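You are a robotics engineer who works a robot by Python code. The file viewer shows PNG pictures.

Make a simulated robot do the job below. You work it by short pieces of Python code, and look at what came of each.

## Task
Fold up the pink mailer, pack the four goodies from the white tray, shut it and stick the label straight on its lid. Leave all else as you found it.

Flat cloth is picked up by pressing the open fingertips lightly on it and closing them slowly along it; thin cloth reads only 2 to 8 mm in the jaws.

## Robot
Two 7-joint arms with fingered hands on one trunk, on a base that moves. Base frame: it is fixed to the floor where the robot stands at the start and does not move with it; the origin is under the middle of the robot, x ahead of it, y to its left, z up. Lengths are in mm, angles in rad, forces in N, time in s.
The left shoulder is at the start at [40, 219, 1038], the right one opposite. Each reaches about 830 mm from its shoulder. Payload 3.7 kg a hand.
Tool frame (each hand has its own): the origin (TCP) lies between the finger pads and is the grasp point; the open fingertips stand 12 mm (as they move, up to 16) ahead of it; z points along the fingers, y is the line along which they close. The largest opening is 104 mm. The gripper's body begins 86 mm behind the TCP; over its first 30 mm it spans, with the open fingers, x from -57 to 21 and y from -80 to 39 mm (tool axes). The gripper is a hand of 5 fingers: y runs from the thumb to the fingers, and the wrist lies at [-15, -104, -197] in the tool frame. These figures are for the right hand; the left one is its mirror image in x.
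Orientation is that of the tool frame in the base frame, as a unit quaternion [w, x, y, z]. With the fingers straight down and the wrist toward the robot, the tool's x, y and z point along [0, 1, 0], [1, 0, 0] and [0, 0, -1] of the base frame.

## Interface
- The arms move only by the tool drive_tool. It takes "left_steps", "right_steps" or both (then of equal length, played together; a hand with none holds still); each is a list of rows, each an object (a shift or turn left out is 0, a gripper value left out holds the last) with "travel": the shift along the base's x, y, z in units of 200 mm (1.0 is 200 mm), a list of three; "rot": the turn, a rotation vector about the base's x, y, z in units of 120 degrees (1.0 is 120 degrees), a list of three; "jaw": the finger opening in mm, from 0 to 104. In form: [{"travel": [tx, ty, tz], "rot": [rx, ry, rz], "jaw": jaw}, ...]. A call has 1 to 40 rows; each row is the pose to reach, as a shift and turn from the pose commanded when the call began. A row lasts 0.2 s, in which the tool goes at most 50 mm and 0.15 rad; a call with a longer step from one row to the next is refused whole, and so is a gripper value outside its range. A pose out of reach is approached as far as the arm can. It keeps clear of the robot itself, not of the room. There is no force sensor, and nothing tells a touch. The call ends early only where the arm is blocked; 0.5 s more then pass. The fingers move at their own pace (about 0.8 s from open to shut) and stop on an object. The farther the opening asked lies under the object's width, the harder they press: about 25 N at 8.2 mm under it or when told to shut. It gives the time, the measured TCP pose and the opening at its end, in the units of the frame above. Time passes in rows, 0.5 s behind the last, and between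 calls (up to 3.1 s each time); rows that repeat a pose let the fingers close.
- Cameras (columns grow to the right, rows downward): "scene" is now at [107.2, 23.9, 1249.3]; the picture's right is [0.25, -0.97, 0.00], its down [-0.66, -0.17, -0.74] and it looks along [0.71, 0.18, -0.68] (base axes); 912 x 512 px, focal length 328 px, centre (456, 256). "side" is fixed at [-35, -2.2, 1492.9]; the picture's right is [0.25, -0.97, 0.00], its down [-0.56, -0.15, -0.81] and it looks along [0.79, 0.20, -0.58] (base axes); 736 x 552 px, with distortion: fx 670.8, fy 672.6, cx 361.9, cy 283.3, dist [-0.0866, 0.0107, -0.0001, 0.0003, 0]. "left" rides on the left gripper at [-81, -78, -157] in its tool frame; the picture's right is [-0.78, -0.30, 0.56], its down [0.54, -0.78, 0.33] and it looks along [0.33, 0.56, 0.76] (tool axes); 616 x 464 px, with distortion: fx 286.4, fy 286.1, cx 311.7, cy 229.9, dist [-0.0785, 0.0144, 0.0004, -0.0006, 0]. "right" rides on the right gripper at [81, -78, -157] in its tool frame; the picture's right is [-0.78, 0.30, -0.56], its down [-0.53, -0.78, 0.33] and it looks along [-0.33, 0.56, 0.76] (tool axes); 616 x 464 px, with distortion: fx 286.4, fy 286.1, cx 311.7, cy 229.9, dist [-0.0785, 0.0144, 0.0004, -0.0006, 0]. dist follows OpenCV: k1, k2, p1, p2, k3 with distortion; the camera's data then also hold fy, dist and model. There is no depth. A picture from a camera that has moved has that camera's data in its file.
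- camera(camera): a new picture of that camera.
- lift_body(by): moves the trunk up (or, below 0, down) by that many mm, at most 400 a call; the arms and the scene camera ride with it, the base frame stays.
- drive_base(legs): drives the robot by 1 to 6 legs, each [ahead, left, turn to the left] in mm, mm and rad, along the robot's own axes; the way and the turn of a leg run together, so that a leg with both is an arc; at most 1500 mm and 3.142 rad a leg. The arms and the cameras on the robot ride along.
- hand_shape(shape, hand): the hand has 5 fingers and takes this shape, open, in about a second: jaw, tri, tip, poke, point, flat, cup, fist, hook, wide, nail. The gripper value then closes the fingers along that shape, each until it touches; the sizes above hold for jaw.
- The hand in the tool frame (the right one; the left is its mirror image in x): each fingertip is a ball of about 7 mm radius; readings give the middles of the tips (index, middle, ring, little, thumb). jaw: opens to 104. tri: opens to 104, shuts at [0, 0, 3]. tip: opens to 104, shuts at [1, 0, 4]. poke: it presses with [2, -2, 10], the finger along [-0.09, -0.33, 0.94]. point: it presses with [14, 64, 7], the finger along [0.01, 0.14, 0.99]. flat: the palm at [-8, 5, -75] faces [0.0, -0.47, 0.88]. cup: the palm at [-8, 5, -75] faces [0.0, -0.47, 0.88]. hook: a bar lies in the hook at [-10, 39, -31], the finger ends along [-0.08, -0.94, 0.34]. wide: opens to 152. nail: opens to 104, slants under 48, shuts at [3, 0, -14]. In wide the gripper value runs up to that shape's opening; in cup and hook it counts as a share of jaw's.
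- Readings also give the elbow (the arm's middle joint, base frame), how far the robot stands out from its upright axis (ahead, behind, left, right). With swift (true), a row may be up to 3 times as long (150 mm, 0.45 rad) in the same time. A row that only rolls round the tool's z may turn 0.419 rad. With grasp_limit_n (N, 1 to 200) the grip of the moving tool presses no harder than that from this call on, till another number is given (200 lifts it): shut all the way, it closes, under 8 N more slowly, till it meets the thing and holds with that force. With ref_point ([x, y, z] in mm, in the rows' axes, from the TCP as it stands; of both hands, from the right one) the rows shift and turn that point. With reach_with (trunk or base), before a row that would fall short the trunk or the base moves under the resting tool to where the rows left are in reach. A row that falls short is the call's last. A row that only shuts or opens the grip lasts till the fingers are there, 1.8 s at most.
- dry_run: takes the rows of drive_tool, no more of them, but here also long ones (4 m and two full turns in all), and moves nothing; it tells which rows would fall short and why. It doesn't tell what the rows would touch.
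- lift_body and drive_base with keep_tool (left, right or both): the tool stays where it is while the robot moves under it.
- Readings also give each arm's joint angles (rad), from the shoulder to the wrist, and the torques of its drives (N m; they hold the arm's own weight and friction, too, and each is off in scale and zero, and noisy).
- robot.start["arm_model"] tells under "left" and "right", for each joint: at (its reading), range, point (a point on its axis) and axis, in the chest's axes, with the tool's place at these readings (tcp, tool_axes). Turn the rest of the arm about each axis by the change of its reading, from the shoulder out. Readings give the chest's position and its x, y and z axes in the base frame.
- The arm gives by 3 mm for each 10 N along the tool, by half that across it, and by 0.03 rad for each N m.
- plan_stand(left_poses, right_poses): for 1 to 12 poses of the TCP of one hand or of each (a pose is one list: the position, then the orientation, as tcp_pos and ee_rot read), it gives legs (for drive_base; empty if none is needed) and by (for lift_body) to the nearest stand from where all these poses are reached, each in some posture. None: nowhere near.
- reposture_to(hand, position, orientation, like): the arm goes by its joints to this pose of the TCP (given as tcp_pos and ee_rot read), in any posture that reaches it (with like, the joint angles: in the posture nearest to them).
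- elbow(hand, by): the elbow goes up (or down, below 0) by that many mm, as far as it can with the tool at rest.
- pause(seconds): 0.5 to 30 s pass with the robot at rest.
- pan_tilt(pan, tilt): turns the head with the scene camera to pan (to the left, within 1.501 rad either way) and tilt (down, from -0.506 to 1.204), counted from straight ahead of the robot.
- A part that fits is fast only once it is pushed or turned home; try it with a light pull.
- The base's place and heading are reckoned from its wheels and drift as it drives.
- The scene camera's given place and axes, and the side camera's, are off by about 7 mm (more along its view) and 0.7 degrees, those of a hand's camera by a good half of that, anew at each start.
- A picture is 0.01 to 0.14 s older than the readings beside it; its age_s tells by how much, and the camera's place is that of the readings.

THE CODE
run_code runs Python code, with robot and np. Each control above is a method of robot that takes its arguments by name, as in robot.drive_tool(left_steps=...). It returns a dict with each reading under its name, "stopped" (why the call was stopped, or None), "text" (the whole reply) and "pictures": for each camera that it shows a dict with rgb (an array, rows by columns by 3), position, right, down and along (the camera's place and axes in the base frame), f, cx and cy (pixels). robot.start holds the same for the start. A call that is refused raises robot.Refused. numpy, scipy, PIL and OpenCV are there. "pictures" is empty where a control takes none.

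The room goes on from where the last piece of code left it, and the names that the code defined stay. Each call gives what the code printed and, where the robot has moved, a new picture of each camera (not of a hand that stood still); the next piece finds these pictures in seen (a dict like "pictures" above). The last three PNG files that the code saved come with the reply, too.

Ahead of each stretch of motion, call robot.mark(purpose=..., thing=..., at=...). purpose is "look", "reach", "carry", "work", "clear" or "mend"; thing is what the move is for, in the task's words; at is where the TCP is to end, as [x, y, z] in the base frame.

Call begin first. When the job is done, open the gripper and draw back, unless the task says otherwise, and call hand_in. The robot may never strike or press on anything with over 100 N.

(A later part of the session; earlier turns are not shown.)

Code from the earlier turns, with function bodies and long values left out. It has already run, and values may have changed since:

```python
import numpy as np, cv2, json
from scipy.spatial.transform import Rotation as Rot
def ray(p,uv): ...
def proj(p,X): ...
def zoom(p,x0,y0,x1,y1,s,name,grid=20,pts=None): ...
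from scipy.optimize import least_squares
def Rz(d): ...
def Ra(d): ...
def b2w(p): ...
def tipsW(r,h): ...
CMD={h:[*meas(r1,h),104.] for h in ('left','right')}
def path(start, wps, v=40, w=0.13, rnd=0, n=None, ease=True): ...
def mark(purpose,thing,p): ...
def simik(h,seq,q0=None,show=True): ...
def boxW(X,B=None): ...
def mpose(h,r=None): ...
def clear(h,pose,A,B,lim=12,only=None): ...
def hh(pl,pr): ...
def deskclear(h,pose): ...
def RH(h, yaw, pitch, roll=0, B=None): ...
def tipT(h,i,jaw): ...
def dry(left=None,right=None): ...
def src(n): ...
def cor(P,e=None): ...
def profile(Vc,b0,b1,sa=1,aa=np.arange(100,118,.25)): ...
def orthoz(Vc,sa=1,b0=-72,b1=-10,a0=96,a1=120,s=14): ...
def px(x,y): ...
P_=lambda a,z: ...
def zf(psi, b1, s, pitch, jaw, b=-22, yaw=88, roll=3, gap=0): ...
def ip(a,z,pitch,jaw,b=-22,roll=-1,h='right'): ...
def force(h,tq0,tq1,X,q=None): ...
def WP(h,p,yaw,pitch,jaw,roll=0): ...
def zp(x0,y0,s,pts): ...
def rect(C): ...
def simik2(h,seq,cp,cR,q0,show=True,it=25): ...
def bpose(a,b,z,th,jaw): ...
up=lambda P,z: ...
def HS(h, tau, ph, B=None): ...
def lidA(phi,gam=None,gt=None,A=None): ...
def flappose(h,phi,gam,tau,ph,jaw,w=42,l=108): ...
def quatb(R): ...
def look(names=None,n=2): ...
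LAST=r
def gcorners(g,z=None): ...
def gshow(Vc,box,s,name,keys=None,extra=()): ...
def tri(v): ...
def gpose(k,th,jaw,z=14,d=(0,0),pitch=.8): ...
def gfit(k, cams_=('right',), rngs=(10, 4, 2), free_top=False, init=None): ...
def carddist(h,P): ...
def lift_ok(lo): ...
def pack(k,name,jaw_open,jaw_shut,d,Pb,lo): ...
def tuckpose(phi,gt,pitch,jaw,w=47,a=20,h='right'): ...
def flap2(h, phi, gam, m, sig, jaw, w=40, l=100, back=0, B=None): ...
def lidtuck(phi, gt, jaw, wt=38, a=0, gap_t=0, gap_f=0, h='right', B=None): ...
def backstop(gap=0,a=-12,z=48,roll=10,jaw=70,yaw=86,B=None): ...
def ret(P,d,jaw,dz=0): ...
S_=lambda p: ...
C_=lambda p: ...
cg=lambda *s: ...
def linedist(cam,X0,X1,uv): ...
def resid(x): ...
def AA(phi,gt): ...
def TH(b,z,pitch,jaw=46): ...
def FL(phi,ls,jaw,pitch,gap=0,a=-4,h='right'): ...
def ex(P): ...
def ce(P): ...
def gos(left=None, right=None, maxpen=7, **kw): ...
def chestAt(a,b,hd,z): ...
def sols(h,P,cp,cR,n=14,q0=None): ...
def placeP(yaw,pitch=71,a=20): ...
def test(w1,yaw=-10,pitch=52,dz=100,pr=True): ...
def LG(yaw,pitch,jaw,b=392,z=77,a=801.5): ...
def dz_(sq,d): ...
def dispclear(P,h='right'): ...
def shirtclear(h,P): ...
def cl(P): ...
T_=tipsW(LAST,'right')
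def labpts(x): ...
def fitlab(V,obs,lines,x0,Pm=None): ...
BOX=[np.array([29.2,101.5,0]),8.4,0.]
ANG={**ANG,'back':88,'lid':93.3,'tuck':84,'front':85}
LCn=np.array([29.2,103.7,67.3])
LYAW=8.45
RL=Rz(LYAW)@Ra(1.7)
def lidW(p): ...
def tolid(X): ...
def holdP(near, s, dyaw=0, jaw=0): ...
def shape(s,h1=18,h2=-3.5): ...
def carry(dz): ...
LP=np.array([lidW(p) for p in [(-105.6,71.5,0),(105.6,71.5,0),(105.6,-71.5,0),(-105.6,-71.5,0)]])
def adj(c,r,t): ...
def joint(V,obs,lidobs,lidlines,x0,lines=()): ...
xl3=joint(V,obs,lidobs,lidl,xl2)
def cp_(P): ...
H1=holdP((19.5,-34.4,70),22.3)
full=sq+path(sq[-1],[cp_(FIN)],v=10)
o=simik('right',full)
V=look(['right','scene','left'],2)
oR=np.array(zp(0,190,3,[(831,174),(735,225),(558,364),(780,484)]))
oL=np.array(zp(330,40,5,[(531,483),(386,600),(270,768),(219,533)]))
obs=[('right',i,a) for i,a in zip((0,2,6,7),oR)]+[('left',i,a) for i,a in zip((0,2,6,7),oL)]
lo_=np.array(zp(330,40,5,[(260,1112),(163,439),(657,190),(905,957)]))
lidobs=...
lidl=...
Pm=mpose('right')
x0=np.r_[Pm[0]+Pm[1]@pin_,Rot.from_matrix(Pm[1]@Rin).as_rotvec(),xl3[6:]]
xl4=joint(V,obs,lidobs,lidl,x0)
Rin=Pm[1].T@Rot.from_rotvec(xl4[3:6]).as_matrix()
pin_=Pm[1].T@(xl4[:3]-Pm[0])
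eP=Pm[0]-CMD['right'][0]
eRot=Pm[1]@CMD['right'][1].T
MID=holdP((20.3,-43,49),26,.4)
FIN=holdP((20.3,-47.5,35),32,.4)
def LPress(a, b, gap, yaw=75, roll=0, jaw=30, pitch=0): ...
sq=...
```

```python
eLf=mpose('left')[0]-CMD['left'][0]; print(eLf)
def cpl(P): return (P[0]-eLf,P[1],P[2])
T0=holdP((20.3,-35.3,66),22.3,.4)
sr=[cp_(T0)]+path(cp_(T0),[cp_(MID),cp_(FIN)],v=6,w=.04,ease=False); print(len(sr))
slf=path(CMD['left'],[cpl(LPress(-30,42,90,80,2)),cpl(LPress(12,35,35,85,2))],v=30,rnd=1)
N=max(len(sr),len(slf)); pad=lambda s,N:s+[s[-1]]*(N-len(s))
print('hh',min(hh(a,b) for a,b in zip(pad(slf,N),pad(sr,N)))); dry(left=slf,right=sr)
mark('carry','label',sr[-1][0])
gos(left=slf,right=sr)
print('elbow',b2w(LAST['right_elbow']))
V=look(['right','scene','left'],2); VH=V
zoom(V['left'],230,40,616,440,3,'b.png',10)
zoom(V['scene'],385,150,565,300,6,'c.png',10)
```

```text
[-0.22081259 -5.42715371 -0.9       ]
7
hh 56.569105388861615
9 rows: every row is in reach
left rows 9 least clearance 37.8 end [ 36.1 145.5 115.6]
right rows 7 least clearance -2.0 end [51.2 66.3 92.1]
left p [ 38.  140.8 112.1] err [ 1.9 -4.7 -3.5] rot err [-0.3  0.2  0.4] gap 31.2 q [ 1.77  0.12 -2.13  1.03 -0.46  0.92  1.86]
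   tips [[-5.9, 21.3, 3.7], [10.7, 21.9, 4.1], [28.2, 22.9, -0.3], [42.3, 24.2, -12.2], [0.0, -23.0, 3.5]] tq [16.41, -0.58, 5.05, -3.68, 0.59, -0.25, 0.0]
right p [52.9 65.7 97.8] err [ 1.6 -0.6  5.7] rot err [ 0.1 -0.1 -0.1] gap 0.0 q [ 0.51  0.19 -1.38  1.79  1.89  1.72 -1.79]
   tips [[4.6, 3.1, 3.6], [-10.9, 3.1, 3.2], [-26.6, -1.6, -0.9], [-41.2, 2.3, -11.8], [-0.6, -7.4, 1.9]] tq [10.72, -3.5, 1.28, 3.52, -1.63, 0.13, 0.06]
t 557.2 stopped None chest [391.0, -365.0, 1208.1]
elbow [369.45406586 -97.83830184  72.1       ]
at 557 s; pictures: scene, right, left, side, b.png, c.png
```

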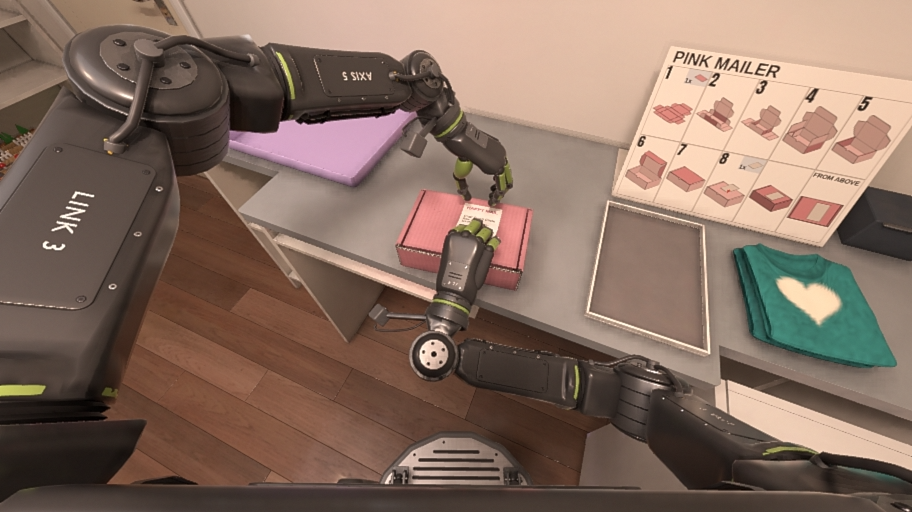

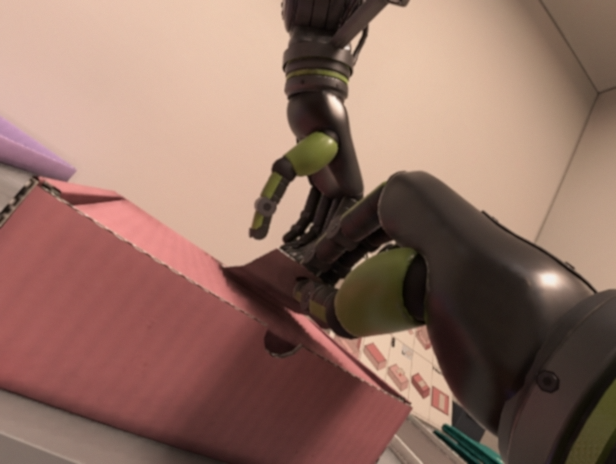

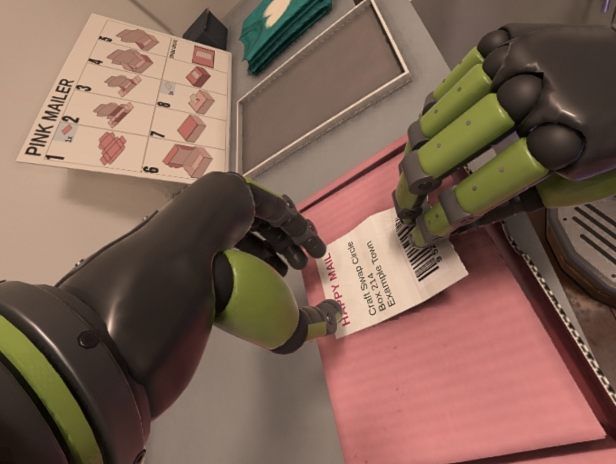

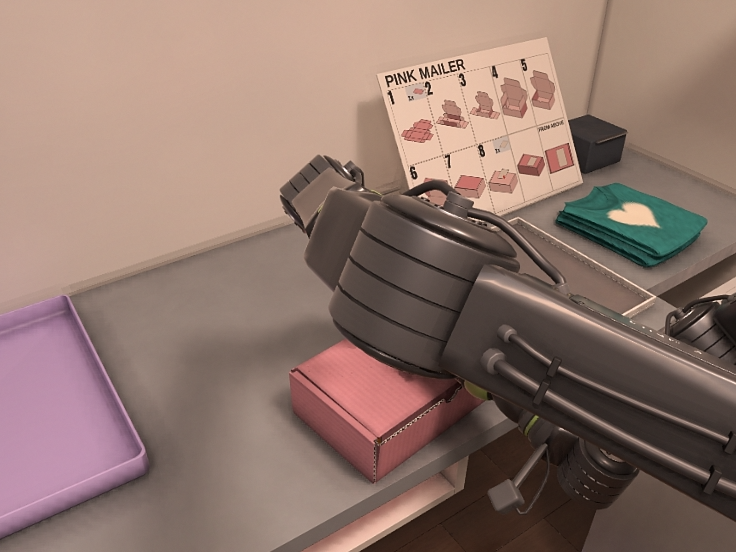

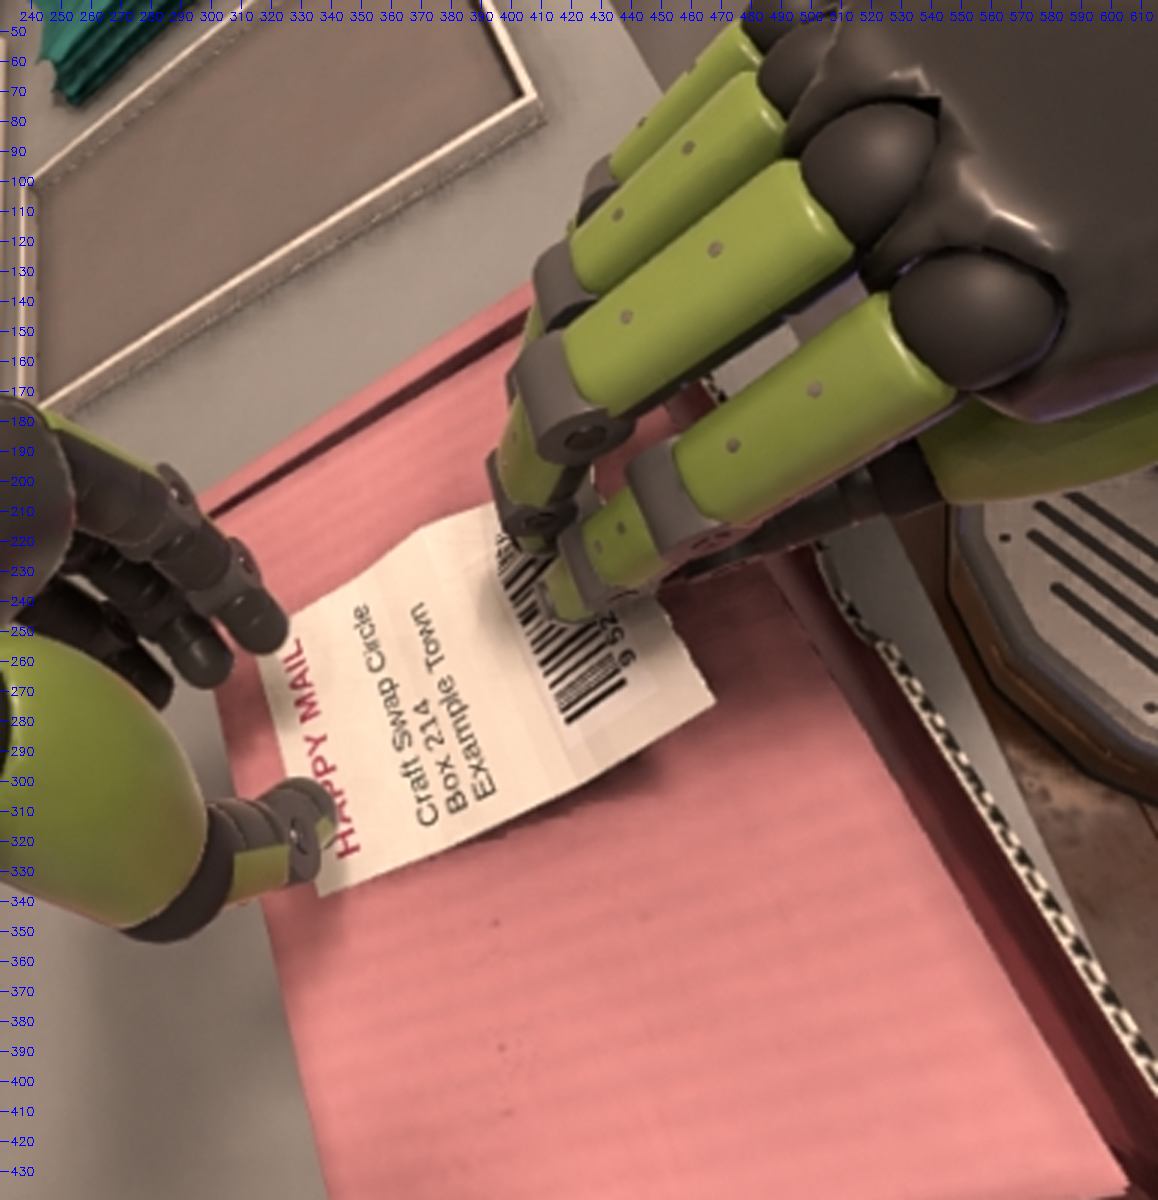

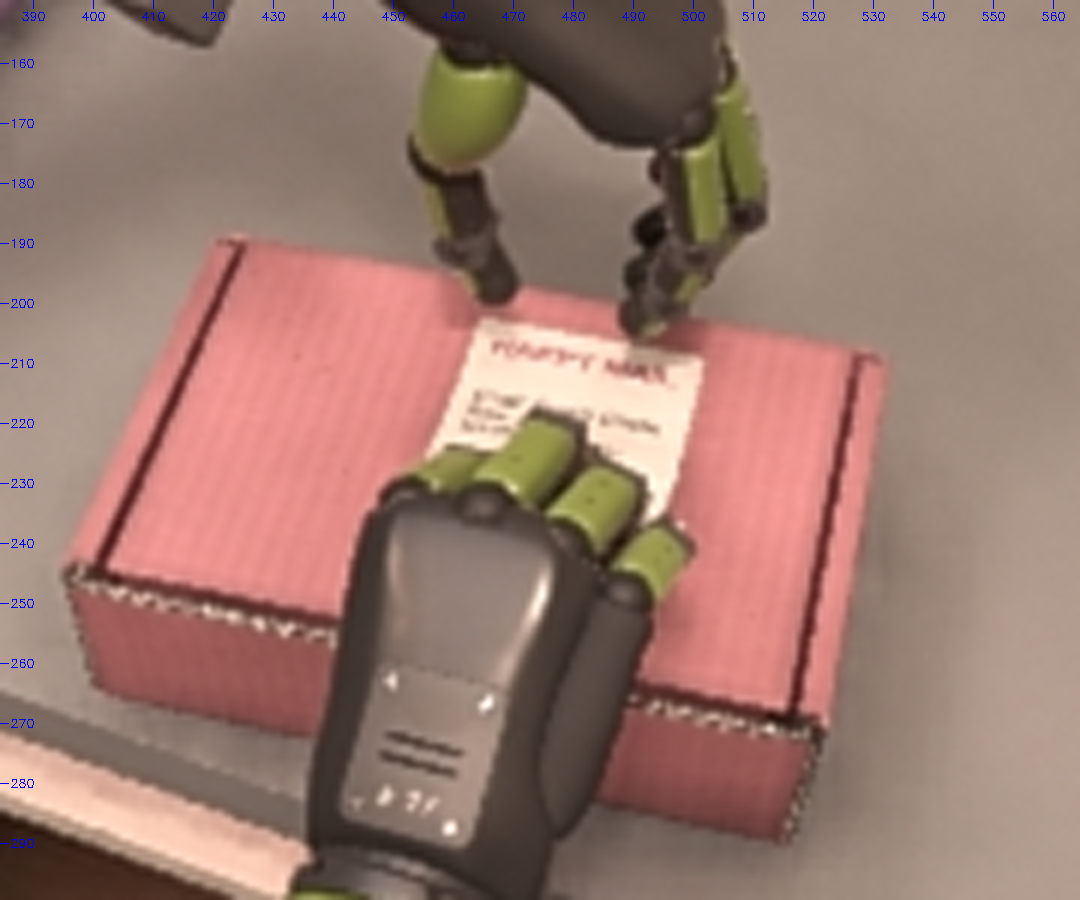

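```python
def onlid(c,uvs,dz=0):
    v=ray(c,np.array(uvs,float)); o=np.array(c['position']); n=RL[:,2]; return tolid(o+v*(((LCn+n*dz-o)@n)/(v@n))[:,None])
def ang(P): d=P[-1]-P[0]; return round(float(np.degrees(np.arctan2(d[1],d[0]))),1)
A_=onlid(V['left'],zp(230,40,3,[(321,897),(258,660)])); B_=onlid(V['left'],zp(230,40,3,[(327,1195),(216,705)])); print(A_.round(1),ang(A_),B_.round(1),ang(B_))
A_=onlid(V['scene'],zp(385,150,6,[(479,318),(703,355)])); B_=onlid(V['scene'],zp(385,150,6,[(245,240),(860,352)])); print(A_.round(1),ang(A_),B_.round(1),ang(B_))
print(tolid(tipsW(LAST,'left')).round(1)); print(tolid(tipsW(LAST,'right')).round(1))
```

```text
[[-17.2  56.    0. ]
 [ 51.4  56.1   0. ]] 0.1 [[-80.9  74.3   0. ]
 [ 44.6  73.6  -0. ]] -0.3
[[-19.6  56.1  -0. ]
 [ 56.3  57.8  -0. ]] 1.2 [[-107.3   72.3    0. ]
 [ 106.5   71.5   -0. ]] -0.2
[[35.9 32.8 39.9]
 [35.  49.4 39.5]
 [34.4 66.9 43.9]
 [34.5 81.1 55.8]
 [-8.7 34.6 40.4]]
[[ 13.6 -35.1  32.5]
 [ 29.  -36.8  33.7]
 [ 44.2 -44.1  32.5]
 [ 57.4 -53.2  41.9]
 [ 18.8 -41.9  24.3]]
at 557 s; pictures: none, as the robot has not moved
```

```python
eLf=mpose('left')[0]-CMD['left'][0]
tq0=LAST['left_joint torques']
sq=path(CMD['left'],[(*cpl(LPress(18,34,5,85,2)),14),(*cpl(LPress(18,34,-5,85,2)),4)])
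print([np.round(P[0],1).tolist() for P in sq])
mark('work','press the label onto the lid',sq[-1][0])
gos(left=sq)
T_=tipsW(LAST,'left'); print(tolid(T_).round(1),force('left',tq0,LAST['left_joint torques'],T_[[0,1,4]].mean(0)))
V=look(['right','scene','left'],1)
zoom(V['left'],230,40,616,440,3,'b.png',50)
```

```text
Traceback (most recent call last):
  File "code410", line 3, in <module>
    sq=path(CMD['left'],[(*cpl(LPress(18,34,5,85,2)),14),(*cpl(LPress(18,34,-5,85,2)),4)])
  File "code14", line 28, in path
    c=np.r_[0,np.cumsum([cost(P,Q,Q[3],w)+1e-6 for P,Q in zip(pts[:-1],pts[1:])])]
                         ~~~~^^^^^^^^^^^^
  File "code14", line 18, in cost
    def cost(P,Q,v,w,jv=30): return max(np.linalg.norm(np.array(P[0])-Q[0])/v,ang(P[1],Q[1])/w,abs(P[2]-Q[2])/jv)
                                                                              ~~~^^^^^^^^^^^
TypeError: ang() takes 1 positional argument but 2 were given
at 557 s; pictures: none, as the robot has not moved
```

```python
ang2=ang
def ang(R1,R2): return float(np.linalg.norm(Rot.from_matrix(R2@R1.T).as_rotvec()))
sq=path(CMD['left'],[(*cpl(LPress(18,34,5,85,2)),14),(*cpl(LPress(18,34,-5,85,2)),4)])
print([np.round(P[0],1).tolist() for P in sq])
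assert abs(sq[-1][0][2]-CMD['left'][0][2])<42
mark('work','press the label onto the lid',sq[-1][0])
gos(left=sq)
T_=tipsW(LAST,'left'); print(tolid(T_).round(1),force('left',tq0,LAST['left_joint torques'],T_[[0,1,4]].mean(0)))
V=look(['right','scene','left'],1)
zoom(V['left'],230,40,616,440,3,'b.png',50)
```

```text
[[37.0, 145.3, 109.4], [38.8, 144.9, 97.0], [40.1, 144.7, 87.2], [40.1, 144.7, 83.6], [40.1, 144.7, 80.0], [40.1, 144.7, 78.3]]
left rows 6 least clearance 0.4 end [ 40.1 144.7  78.3]
left p [ 40.7 139.7  78.7] err [ 0.6 -5.   0.4] rot err [-0.1 -0.1  0.4] gap 31.3 q [ 1.71  0.11 -2.13  1.01 -0.48  0.88  1.83]
   tips [[-5.9, 21.3, 3.7], [10.7, 21.9, 4.1], [28.2, 22.9, -0.3], [42.3, 24.2, -12.2], [0.0, -23.0, 3.5]] tq [14.01, -0.54, 3.48, -3.19, 0.03, -0.46, -0.14]
right p [52.9 65.5 97.9] err [ 1.7 -0.8  5.8] rot err [ 0.  0. -0.] gap 0.0 q [ 0.51  0.19 -1.38  1.78  1.89  1.72 -1.79]
   tips [[5.0, 2.8, 2.9], [-10.9, 3.1, 3.2], [-26.6, -1.6, -0.9], [-41.2, 2.3, -11.8], [-0.6, -7.4, 1.9]] tq [11.42, -3.67, 1.44, 3.43, -1.69, 0.11, 0.12]
t 558.7 stopped None chest [391.5, -366.0, 1207.6]
[[38.4 30.4  6.6]
 [37.4 46.9  6.3]
 [36.8 64.4 10.7]
 [36.8 78.6 22.7]
 [-6.3 32.1  6.9]] (array([-0.3, -1.5,  5.8]), array([ 0.1,  0.2,  0.1,  0.3, -0. , -0. , -0.1]))
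at 559 s; pictures: scene, left, side, b.png
```

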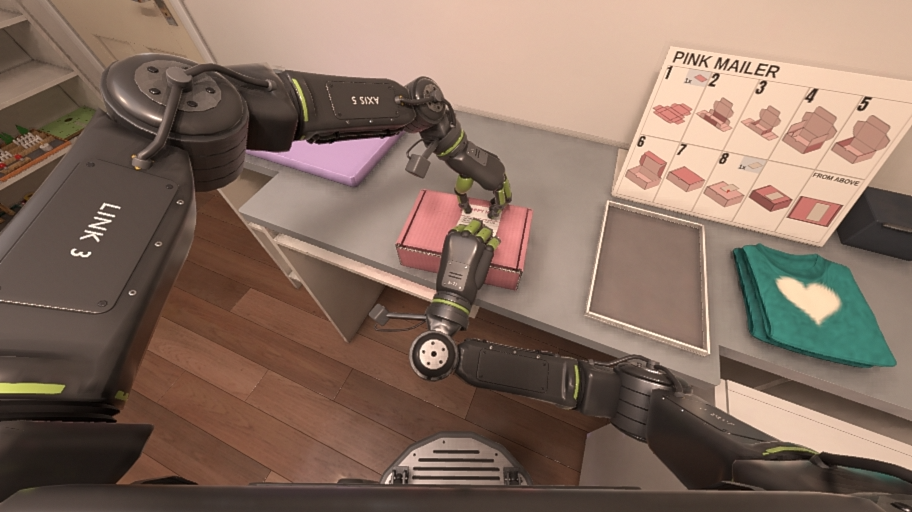

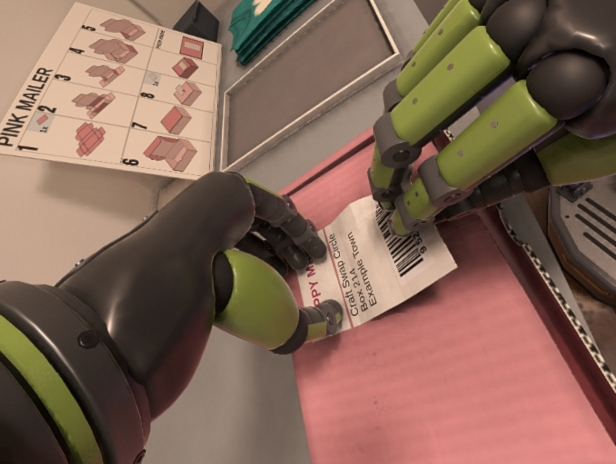

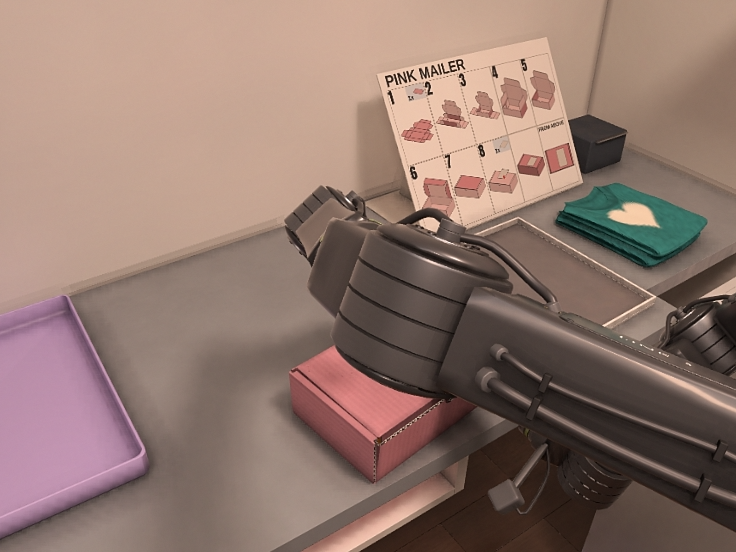

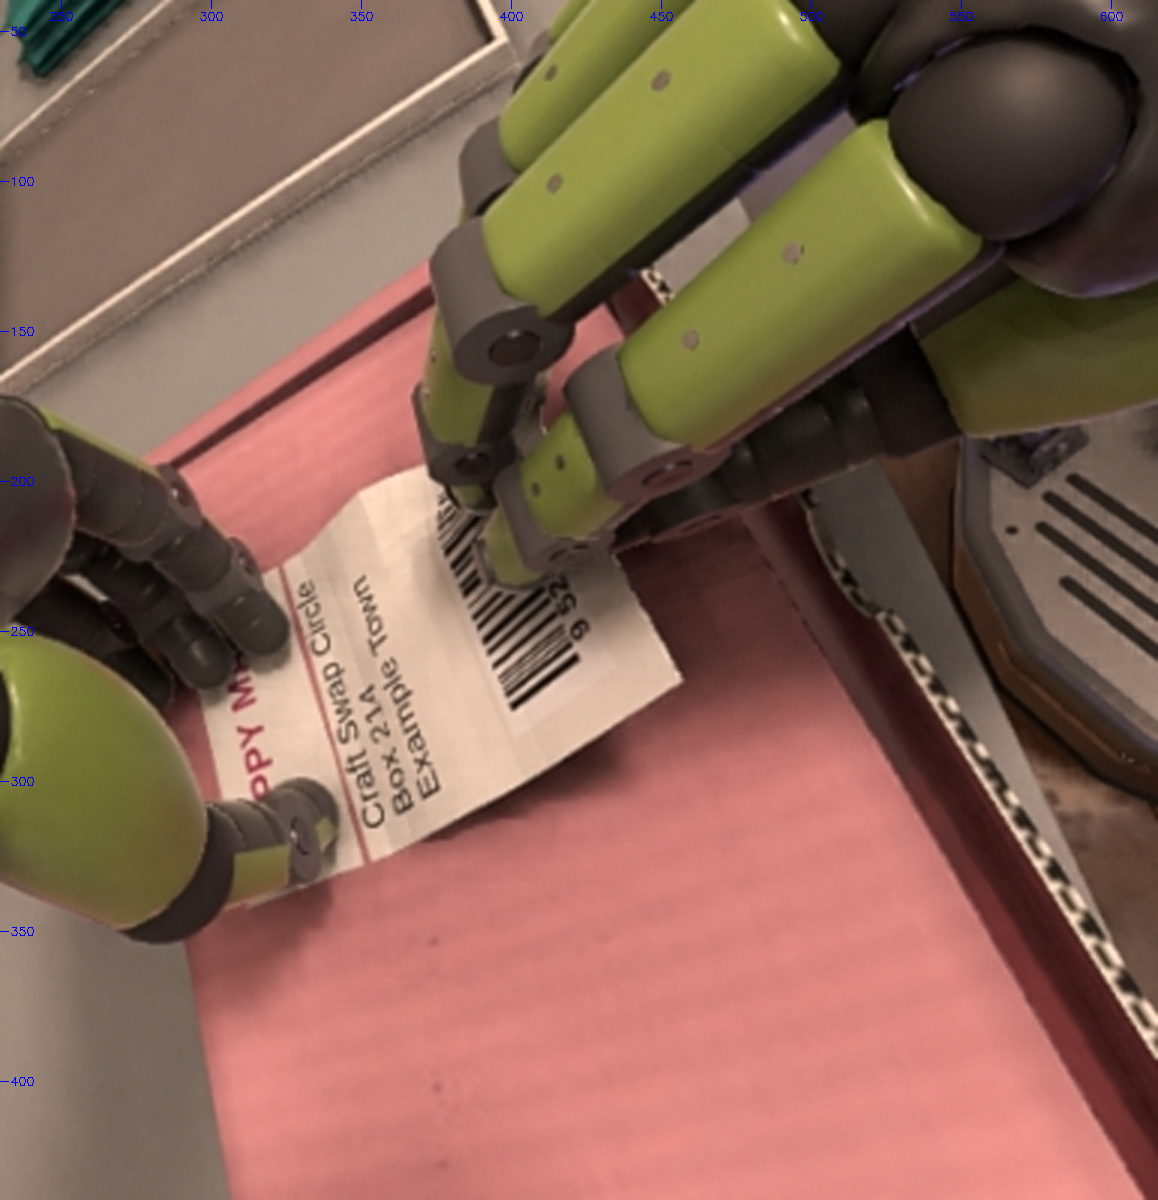

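```python
R0_=CMD['right'][1]; p0=CMD['right'][0]; bdir=RL[:,1]
O1=(p0+R0_[:,1]*6,R0_,12); O2=(p0+R0_[:,1]*12-bdir*2,R0_,24)
O3=(O2[0]-bdir*14,R0_,26); O4=(O2[0]-bdir*34+[0,0,1],R0_,28)
sr=[O1,O2,(O2[0]-bdir*7,R0_,25),O3,(O2[0]-bdir*24,R0_,27),O4]
for P in sr: print(clear('right',(P[0]+eP,P[1],P[2]),ANG,BOX,10))
Lp=(CMD['left'][0]-np.array([0,0,1.5]),CMD['left'][1],30)
dry(left=[Lp],right=sr)
mark('clear','label',sr[-1][0])
gos(left=[Lp],right=sr)
V=look(['right','scene','left'],1)
zoom(V['left'],230,40,616,440,3,'b.png',50)
```

```text
{'front': (5.9, (0, -35, -31))}
{'front': (8.1, (0, -39, -31))}
{'front': (7.6, (0, -35, -21))}
{'front': (6.8, (0, -33, -17))}
{'front': (7.0, (0, -31, -12))}
{}
6 rows: every row is in reach
left rows 1 least clearance -1.1 end [ 40.1 144.7  76.8]
right rows 6 least clearance 0.5 end [ 55.5  35.9 102.8]
left p [ 41.9 138.6  78.8] err [ 1.8 -6.   2. ] rot err [-0.3 -0.3  0.2] gap 31.0 q [ 1.7   0.11 -2.13  1.   -0.48  0.88  1.83]
   tips [[-5.9, 21.3, 3.7], [10.7, 21.9, 4.1], [28.2, 22.9, -0.3], [42.3, 24.2, -12.2], [0.9, -23.1, 3.5]] tq [13.12, 0.86, 2.37, -3.96, -0.61, -0.82, -0.29]
right p [ 59.2  38.3 109. ] err [3.6 2.4 6.2] rot err [ 0.1 -0.1 -0.1] gap 34.0 q [ 0.48  0.17 -1.4   1.86  1.83  1.76 -1.87]
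   tips [[5.5, 20.9, 3.6], [-12.1, 21.0, 4.3], [-28.3, 21.5, -0.1], [-43.2, 22.6, -12.2], [-0.3, -28.1, 1.4]] tq [9.12, -5.41, 0.55, 4.61, -1.99, 0.17, 0.01]
t 560.4 stopped None chest [391.5, -366.2, 1207.6]
at 560 s; pictures: scene, right, side, b.png
```

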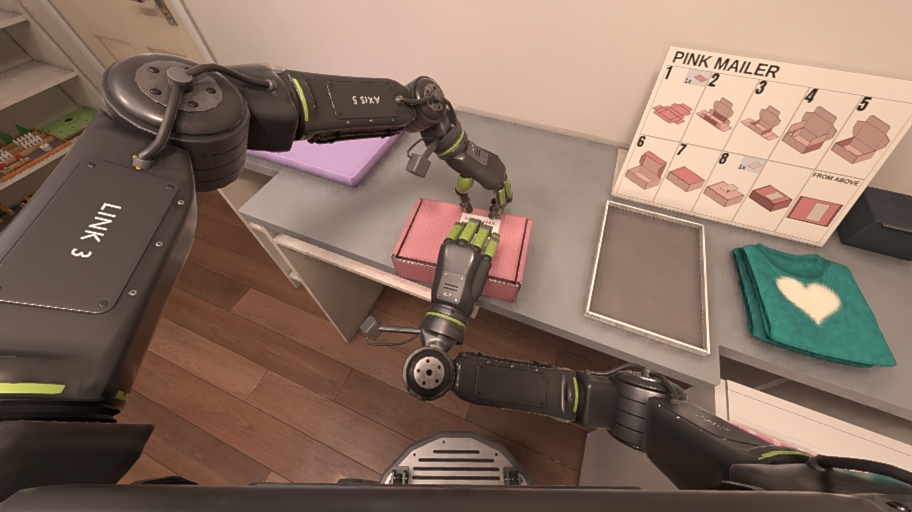

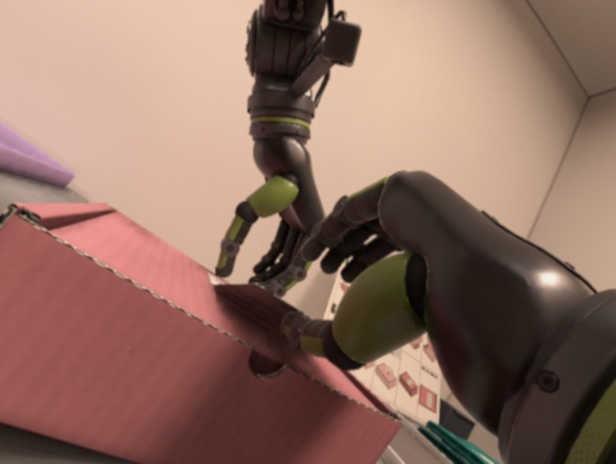

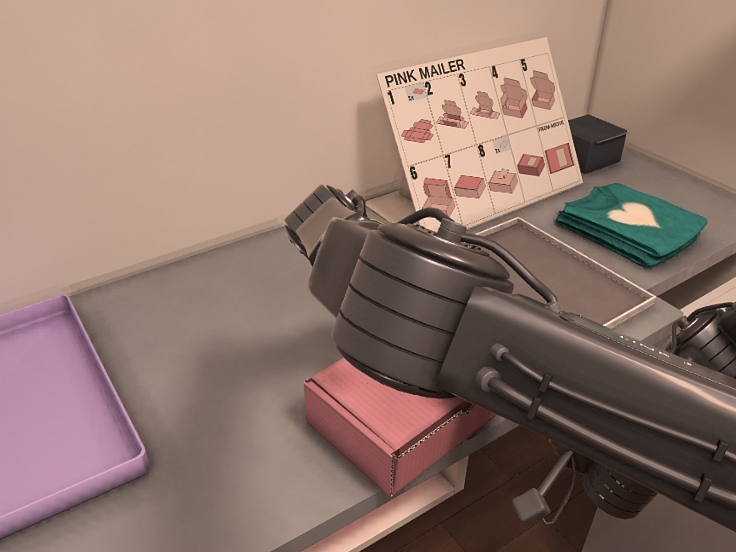

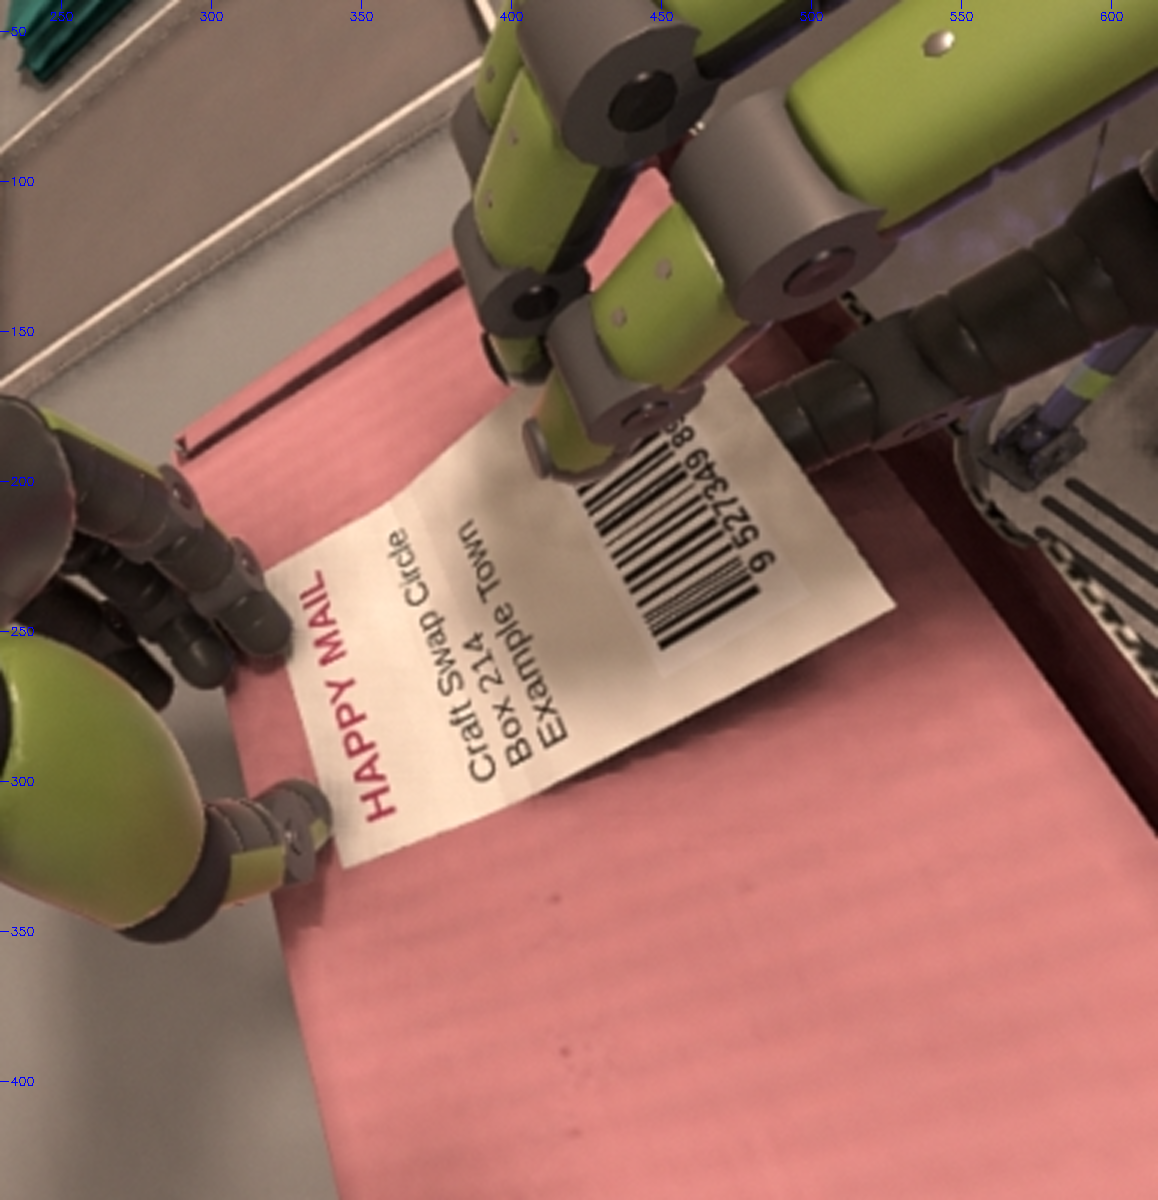

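```python
V=look(['right','scene','left','side'],2); VI=V
zoom(V['right'],195,250,375,400,7,'a.png',10)
zoom(V['left'],430,110,616,290,6,'b.png',10)
zoom(V['scene'],380,160,560,320,6,'c.png',10)
T_=tipsW(LAST,'right'); print(T_.round(1))
print(force('right',[11.1,-3.6,1.36,3.47,-1.66,.12,.09],LAST['right_joint torques'],T_[4]))
TL=tipsW(LAST,'left'); print(force('left',tq0,LAST['left_joint torques'],TL[[0,1,4]].mean(0)))
```

```text
[[ 51.9  50.2 125.9]
 [ 69.4  51.8 126.9]
 [ 85.6  48.9 130.3]
 [100.5  39.2 137.5]
 [ 61.8  27.6  83.1]]
(array([-0.7,  6.4, -1.8]), array([-1. , -0.5,  0.5, -0.1, -0.1, -0.1, -0. ]))
(array([ 1.4, -3.7,  8.6]), array([-0.1,  0.5,  0.2,  0.4, -0. , -0. , -0.1]))
at 560 s; pictures: a.png, b.png, c.png
```

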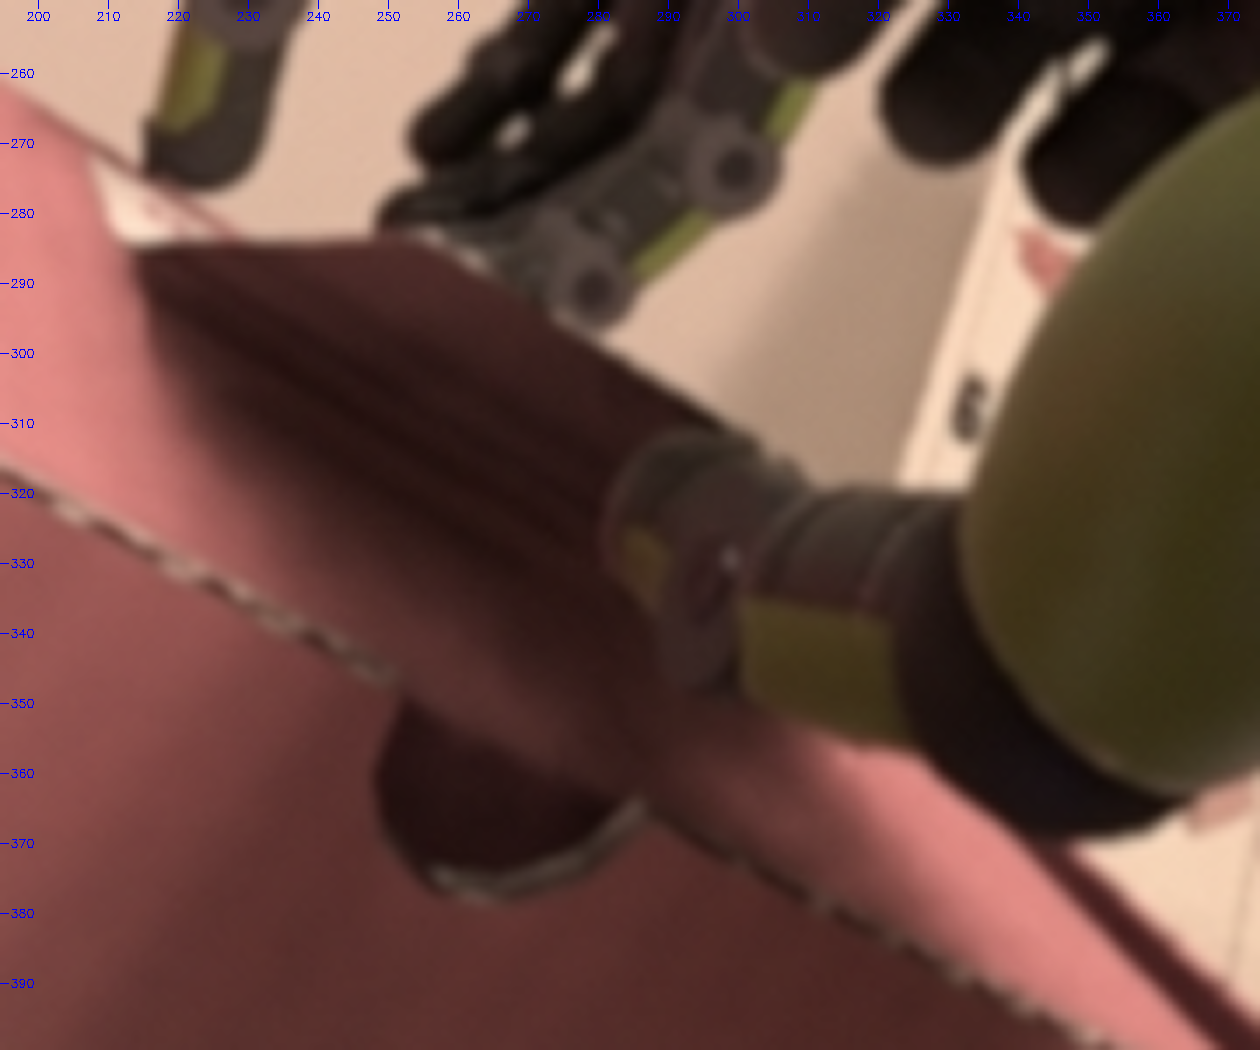

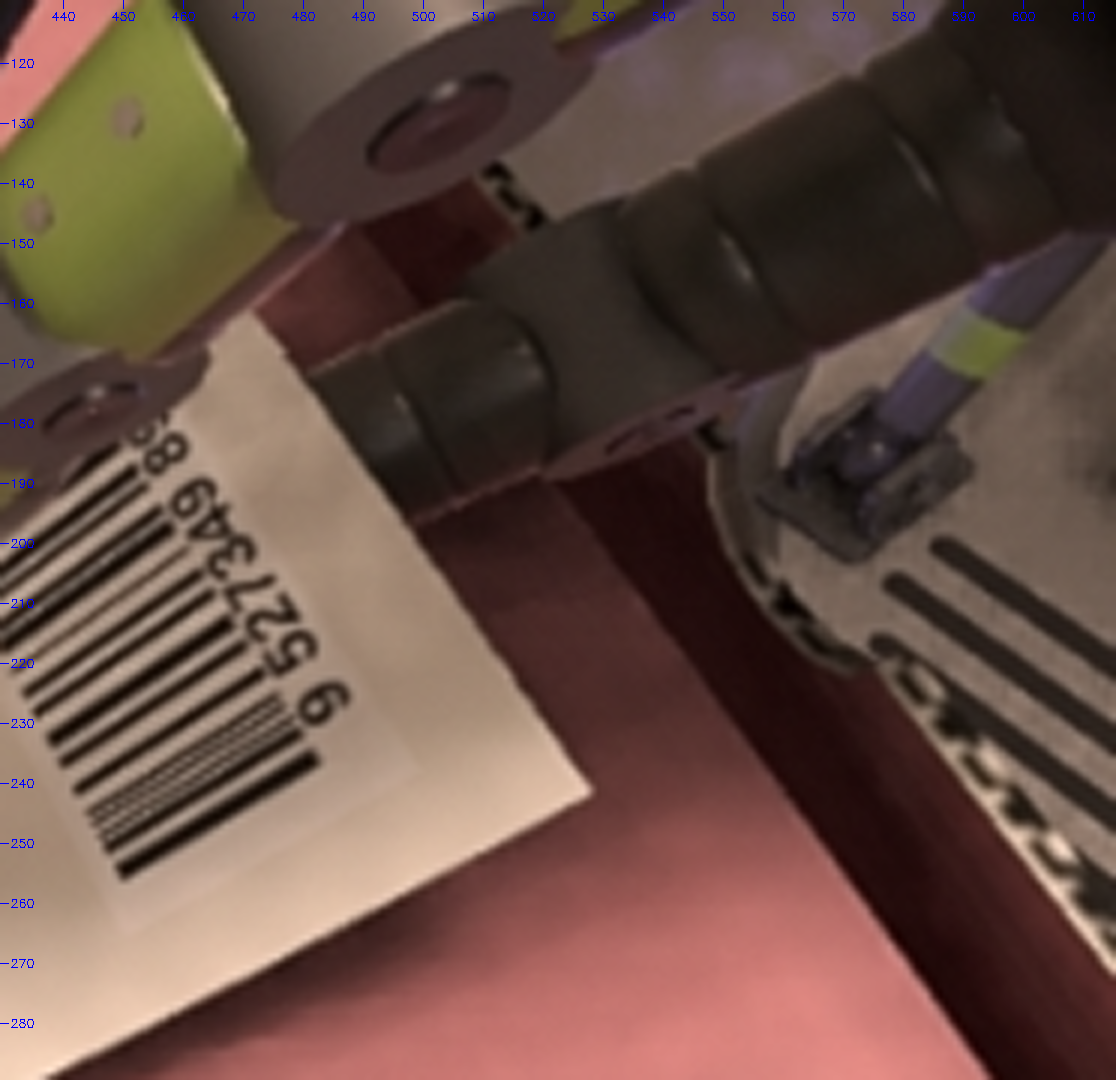

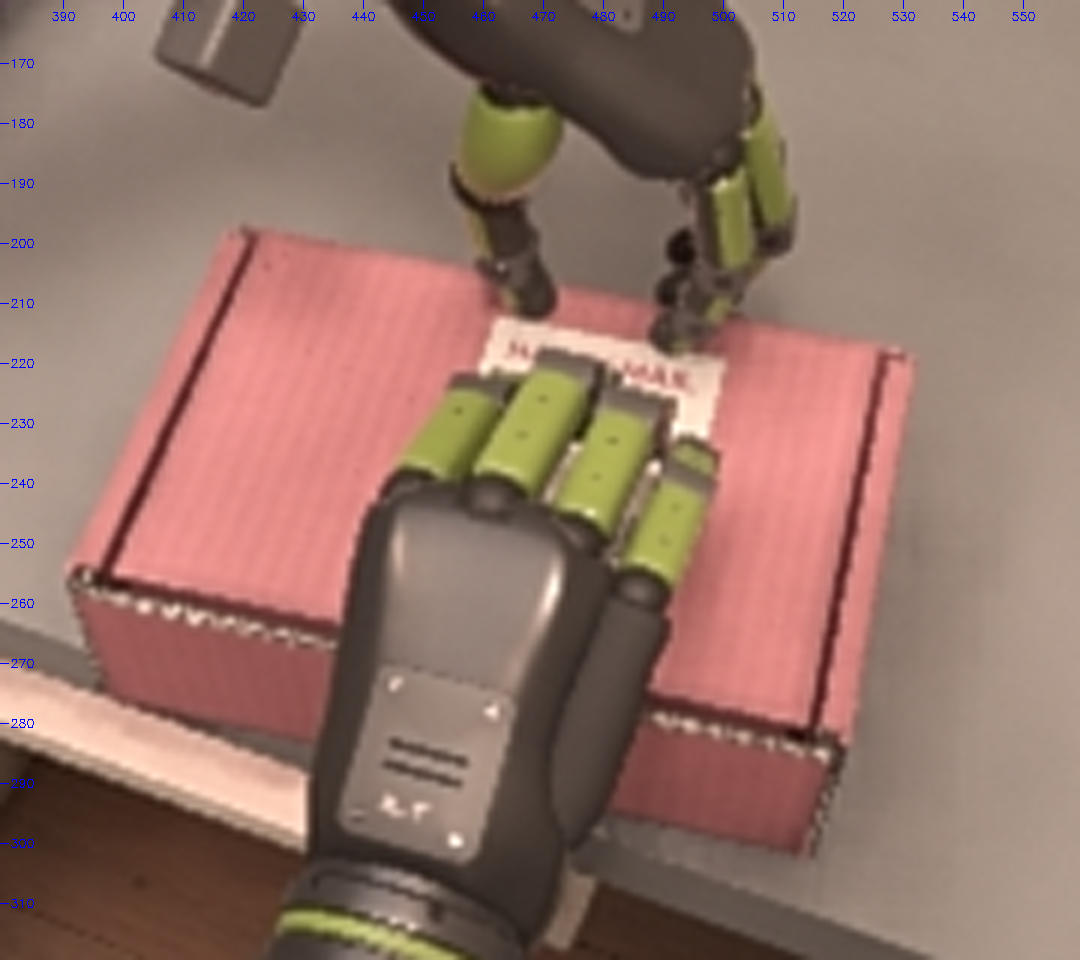

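```python
def fitlid(pairs,x0=None):
    x0=np.array([LCn[0],LCn[1],LYAW]) if x0 is None else x0
    loc=np.array([(-105.6,71.5,0),(105.6,71.5,0),(105.6,-71.5,0),(-105.6,-71.5,0)])
    def res(x):
        X=loc@(Rz(x[2])@Ra(1.7)).T+[x[0],x[1],67.3]; return np.concatenate([proj(c,X[i][None])[0]-uv for c,i,uv in pairs])
    s=least_squares(res,x0); print('lid',s.x.round(1),s.fun.round(1)); return s.x
def setlid(x):
    global LCn,LYAW,RL,LP,BOX
    LCn=np.array([x[0],x[1],67.3]); LYAW=float(x[2]); RL=Rz(LYAW)@Ra(1.7)
    LP=np.array([lidW(p) for p in [(-105.6,71.5,0),(105.6,71.5,0),(105.6,-71.5,0),(-105.6,-71.5,0)]])
    BOX=[np.r_[(LCn-RL[:,1]*2.2)[:2],0],LYAW,0.]
sc_=zp(380,160,6,[(258,236),(880,350),(810,730),(112,573)])
x=fitlid([(V['scene'],i,u) for i,u in enumerate(sc_)]); setlid(x)
print('label far',onlid(V['scene'],zp(380,160,6,[(495,317),(724,358)])).round(1))
print('left cam: farL,h2L,h2R, back edge',onlid(V['left'],zp(230,40,3,[(343,868),(535,795),(408,486),(340,1195),(225,705),(185,462)])).round(1))
Xn=tri([(V['left'],zp(430,110,6,[(595,792)])[0]),(V['right'],zp(195,250,7,[(415,228)])[0])]); print('nearL',tolid(Xn).round(1))
print('right tips',tolid(tipsW(LAST,'right')).round(1)); print('left tips',tolid(tipsW(LAST,'left')).round(1))
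print('corners',boxW(np.array([(-116,-76,0),(116,-76,0)]),BOX).round(1))
```

```text
lid [34.3 76.5  8.1] [ 0.2  0.1 -0.   0.6 -0.1 -0.6 -0.1  0.2]
label far [[-19.   56.    0. ]
 [ 57.1  57.2  -0. ]]
left cam: farL,h2L,h2R, back edge [[-17.8  57.3   0. ]
 [-17.9  13.5   0. ]
 [ 58.6  14.3   0. ]
 [-75.6  76.1   0. ]
 [ 28.7  76.8  -0. ]
 [103.9  71.9   0. ]]
nearL [-16.8 -52.2  23.4]
right tips [[ 13.6 -26.8  59.4]
 [ 31.2 -27.7  60.4]
 [ 46.8 -32.7  64. ]
 [ 60.3 -44.2  71.5]
 [ 20.2 -51.8  17.3]]
left tips [[ 38.1  56.9   6. ]
 [ 37.1  73.5   5.6]
 [ 36.4  91.   10. ]
 [ 36.4 105.1  21.9]
 [ -6.8  59.4   6.2]]
corners [[-69.4 -17.3   0. ]
 [160.2  15.5   0. ]]
at 560 s; pictures: none, as the robot has not moved
```

```python
C0=CMD['right']; tipc=C0[0]+C0[1]@tipT('right',4,28)
def rollP(d,db=0,dzz=0):
    R=Rot.from_rotvec(-np.radians(d)*RL[:,0]).as_matrix()@C0[1]; return (tipc+RL[:,1]*db+[0,0,dzz]-R@tipT('right',4,28),R,28)
eP=mpose('right')[0]-C0[0]
for d in (0,20,40): P=rollP(d); Q=(P[0]+eP,P[1],P[2]); print(d,P[0].round(1),clear('right',Q,ANG,BOX,15),round(hh(mpose('left'),Q)),tolid(Q[0]+Q[1]@tipT('right',0,28)).round(0))
sq=path(C0,[rollP(20,-1),rollP(40,-3)],v=20,w=.09); simik('right',sq); dry(right=sq)
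```

```text
0 [ 55.5  35.9 102.8] {'front': (7.4, (0, -38, -26)), 'lid': (11.2, (0, -35, -17)), 'tuck': (11.2, (0, -35, -17))} 63 [ 13. -26.  59.]
20 [54.6 42.3 99.4] {} 48 [ 13. -15.  50.]
40 [53.9 47.2 93.9] {} 30 [13. -8. 37.]
right max err 0.0 0.000 min margin 0.23 at row 8 [ 0.26 -0.18 -0.81  2.01  2.25  1.67 -2.49] end [ 0.26 -0.18 -0.81  2.01  2.25  1.67 -2.49]
9 rows: every row is in reach
at 560 s; pictures: scene, side
```

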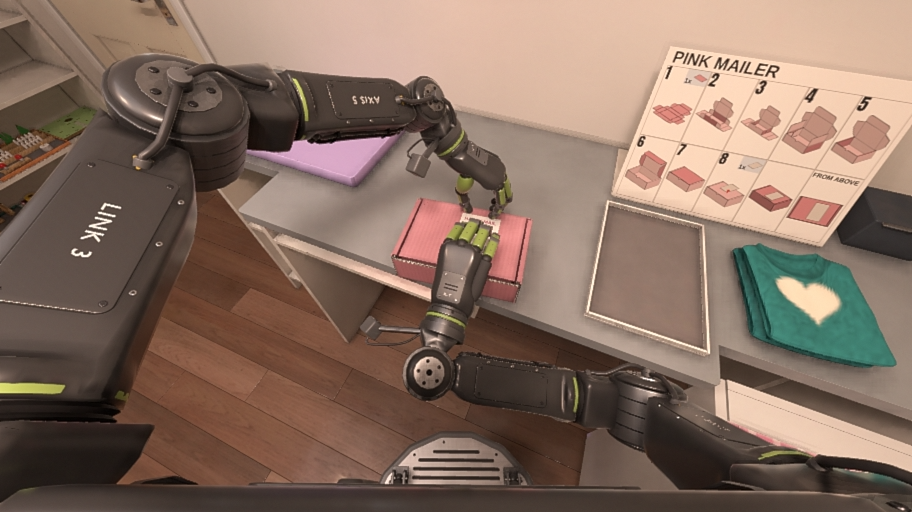

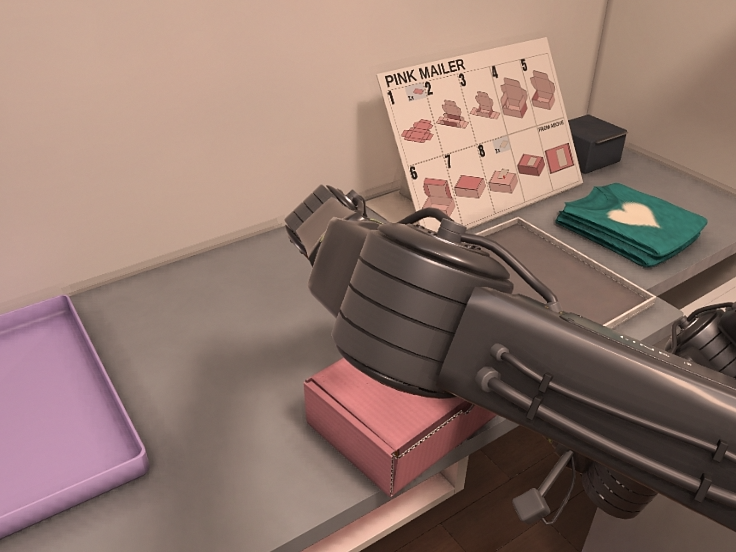

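```python
Lp=(CMD['left'][0]-np.array([0,0,4.]),CMD['left'][1],30)
sq=[tuple(C0)]+path(C0,[rollP(28,-2)],v=20,w=.09)
mark('mend','peel the thumb off the label',sq[-1][0])
gos(left=[Lp],right=sq,maxpen=8)
T_=tipsW(LAST,'right'); print(tolid(T_).round(1))
V=look(['right','scene','left'],1)
zoom(V['right'],150,220,375,420,5,'a.png',10)
zoom(V['left'],230,40,616,440,3,'b.png',50)
```

```text
left rows 1 least clearance -5.7 end [ 40.1 144.7  72.8]
right rows 8 least clearance 1.3 end [54.6 42.5 97.4]
left p [ 41.6 140.3  79.4] err [ 1.5 -4.4  6.6] rot err [0.  0.  0.4] gap 30.1 q [ 1.7   0.1  -2.13  1.   -0.48  0.88  1.83]
   tips [[-5.9, 21.3, 3.7], [10.7, 21.9, 4.1], [28.2, 22.9, -0.3], [42.3, 24.2, -12.2], [0.3, -22.7, 2.6]] tq [9.73, -0.22, -0.13, -1.66, -0.84, -0.17, -0.09]
right p [ 55.8  41.  102.6] err [ 1.2 -1.5  5.2] rot err [-0.4 -0.2  0. ] gap 27.6 q [ 0.46  0.06 -1.12  2.03  2.29  1.82 -2.18]
   tips [[5.5, 20.9, 3.6], [-12.1, 21.0, 4.3], [-28.4, 22.1, -0.4], [-42.8, 23.4, -12.0], [0.3, -23.0, 3.3]] tq [10.1, -4.88, 0.78, 3.69, -1.54, -0.25, 0.1]
t 562.5 stopped None chest [390.0, -365.8, 1207.2]
[[ 10.6 -17.5  44.6]
 [ 28.2 -17.8  45.9]
 [ 43.9 -20.2  52. ]
 [ 56.9 -26.2  63.8]
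 [ 16.8 -54.3  20.8]]
at 562 s; pictures: scene, right, side, a.png, b.png
```

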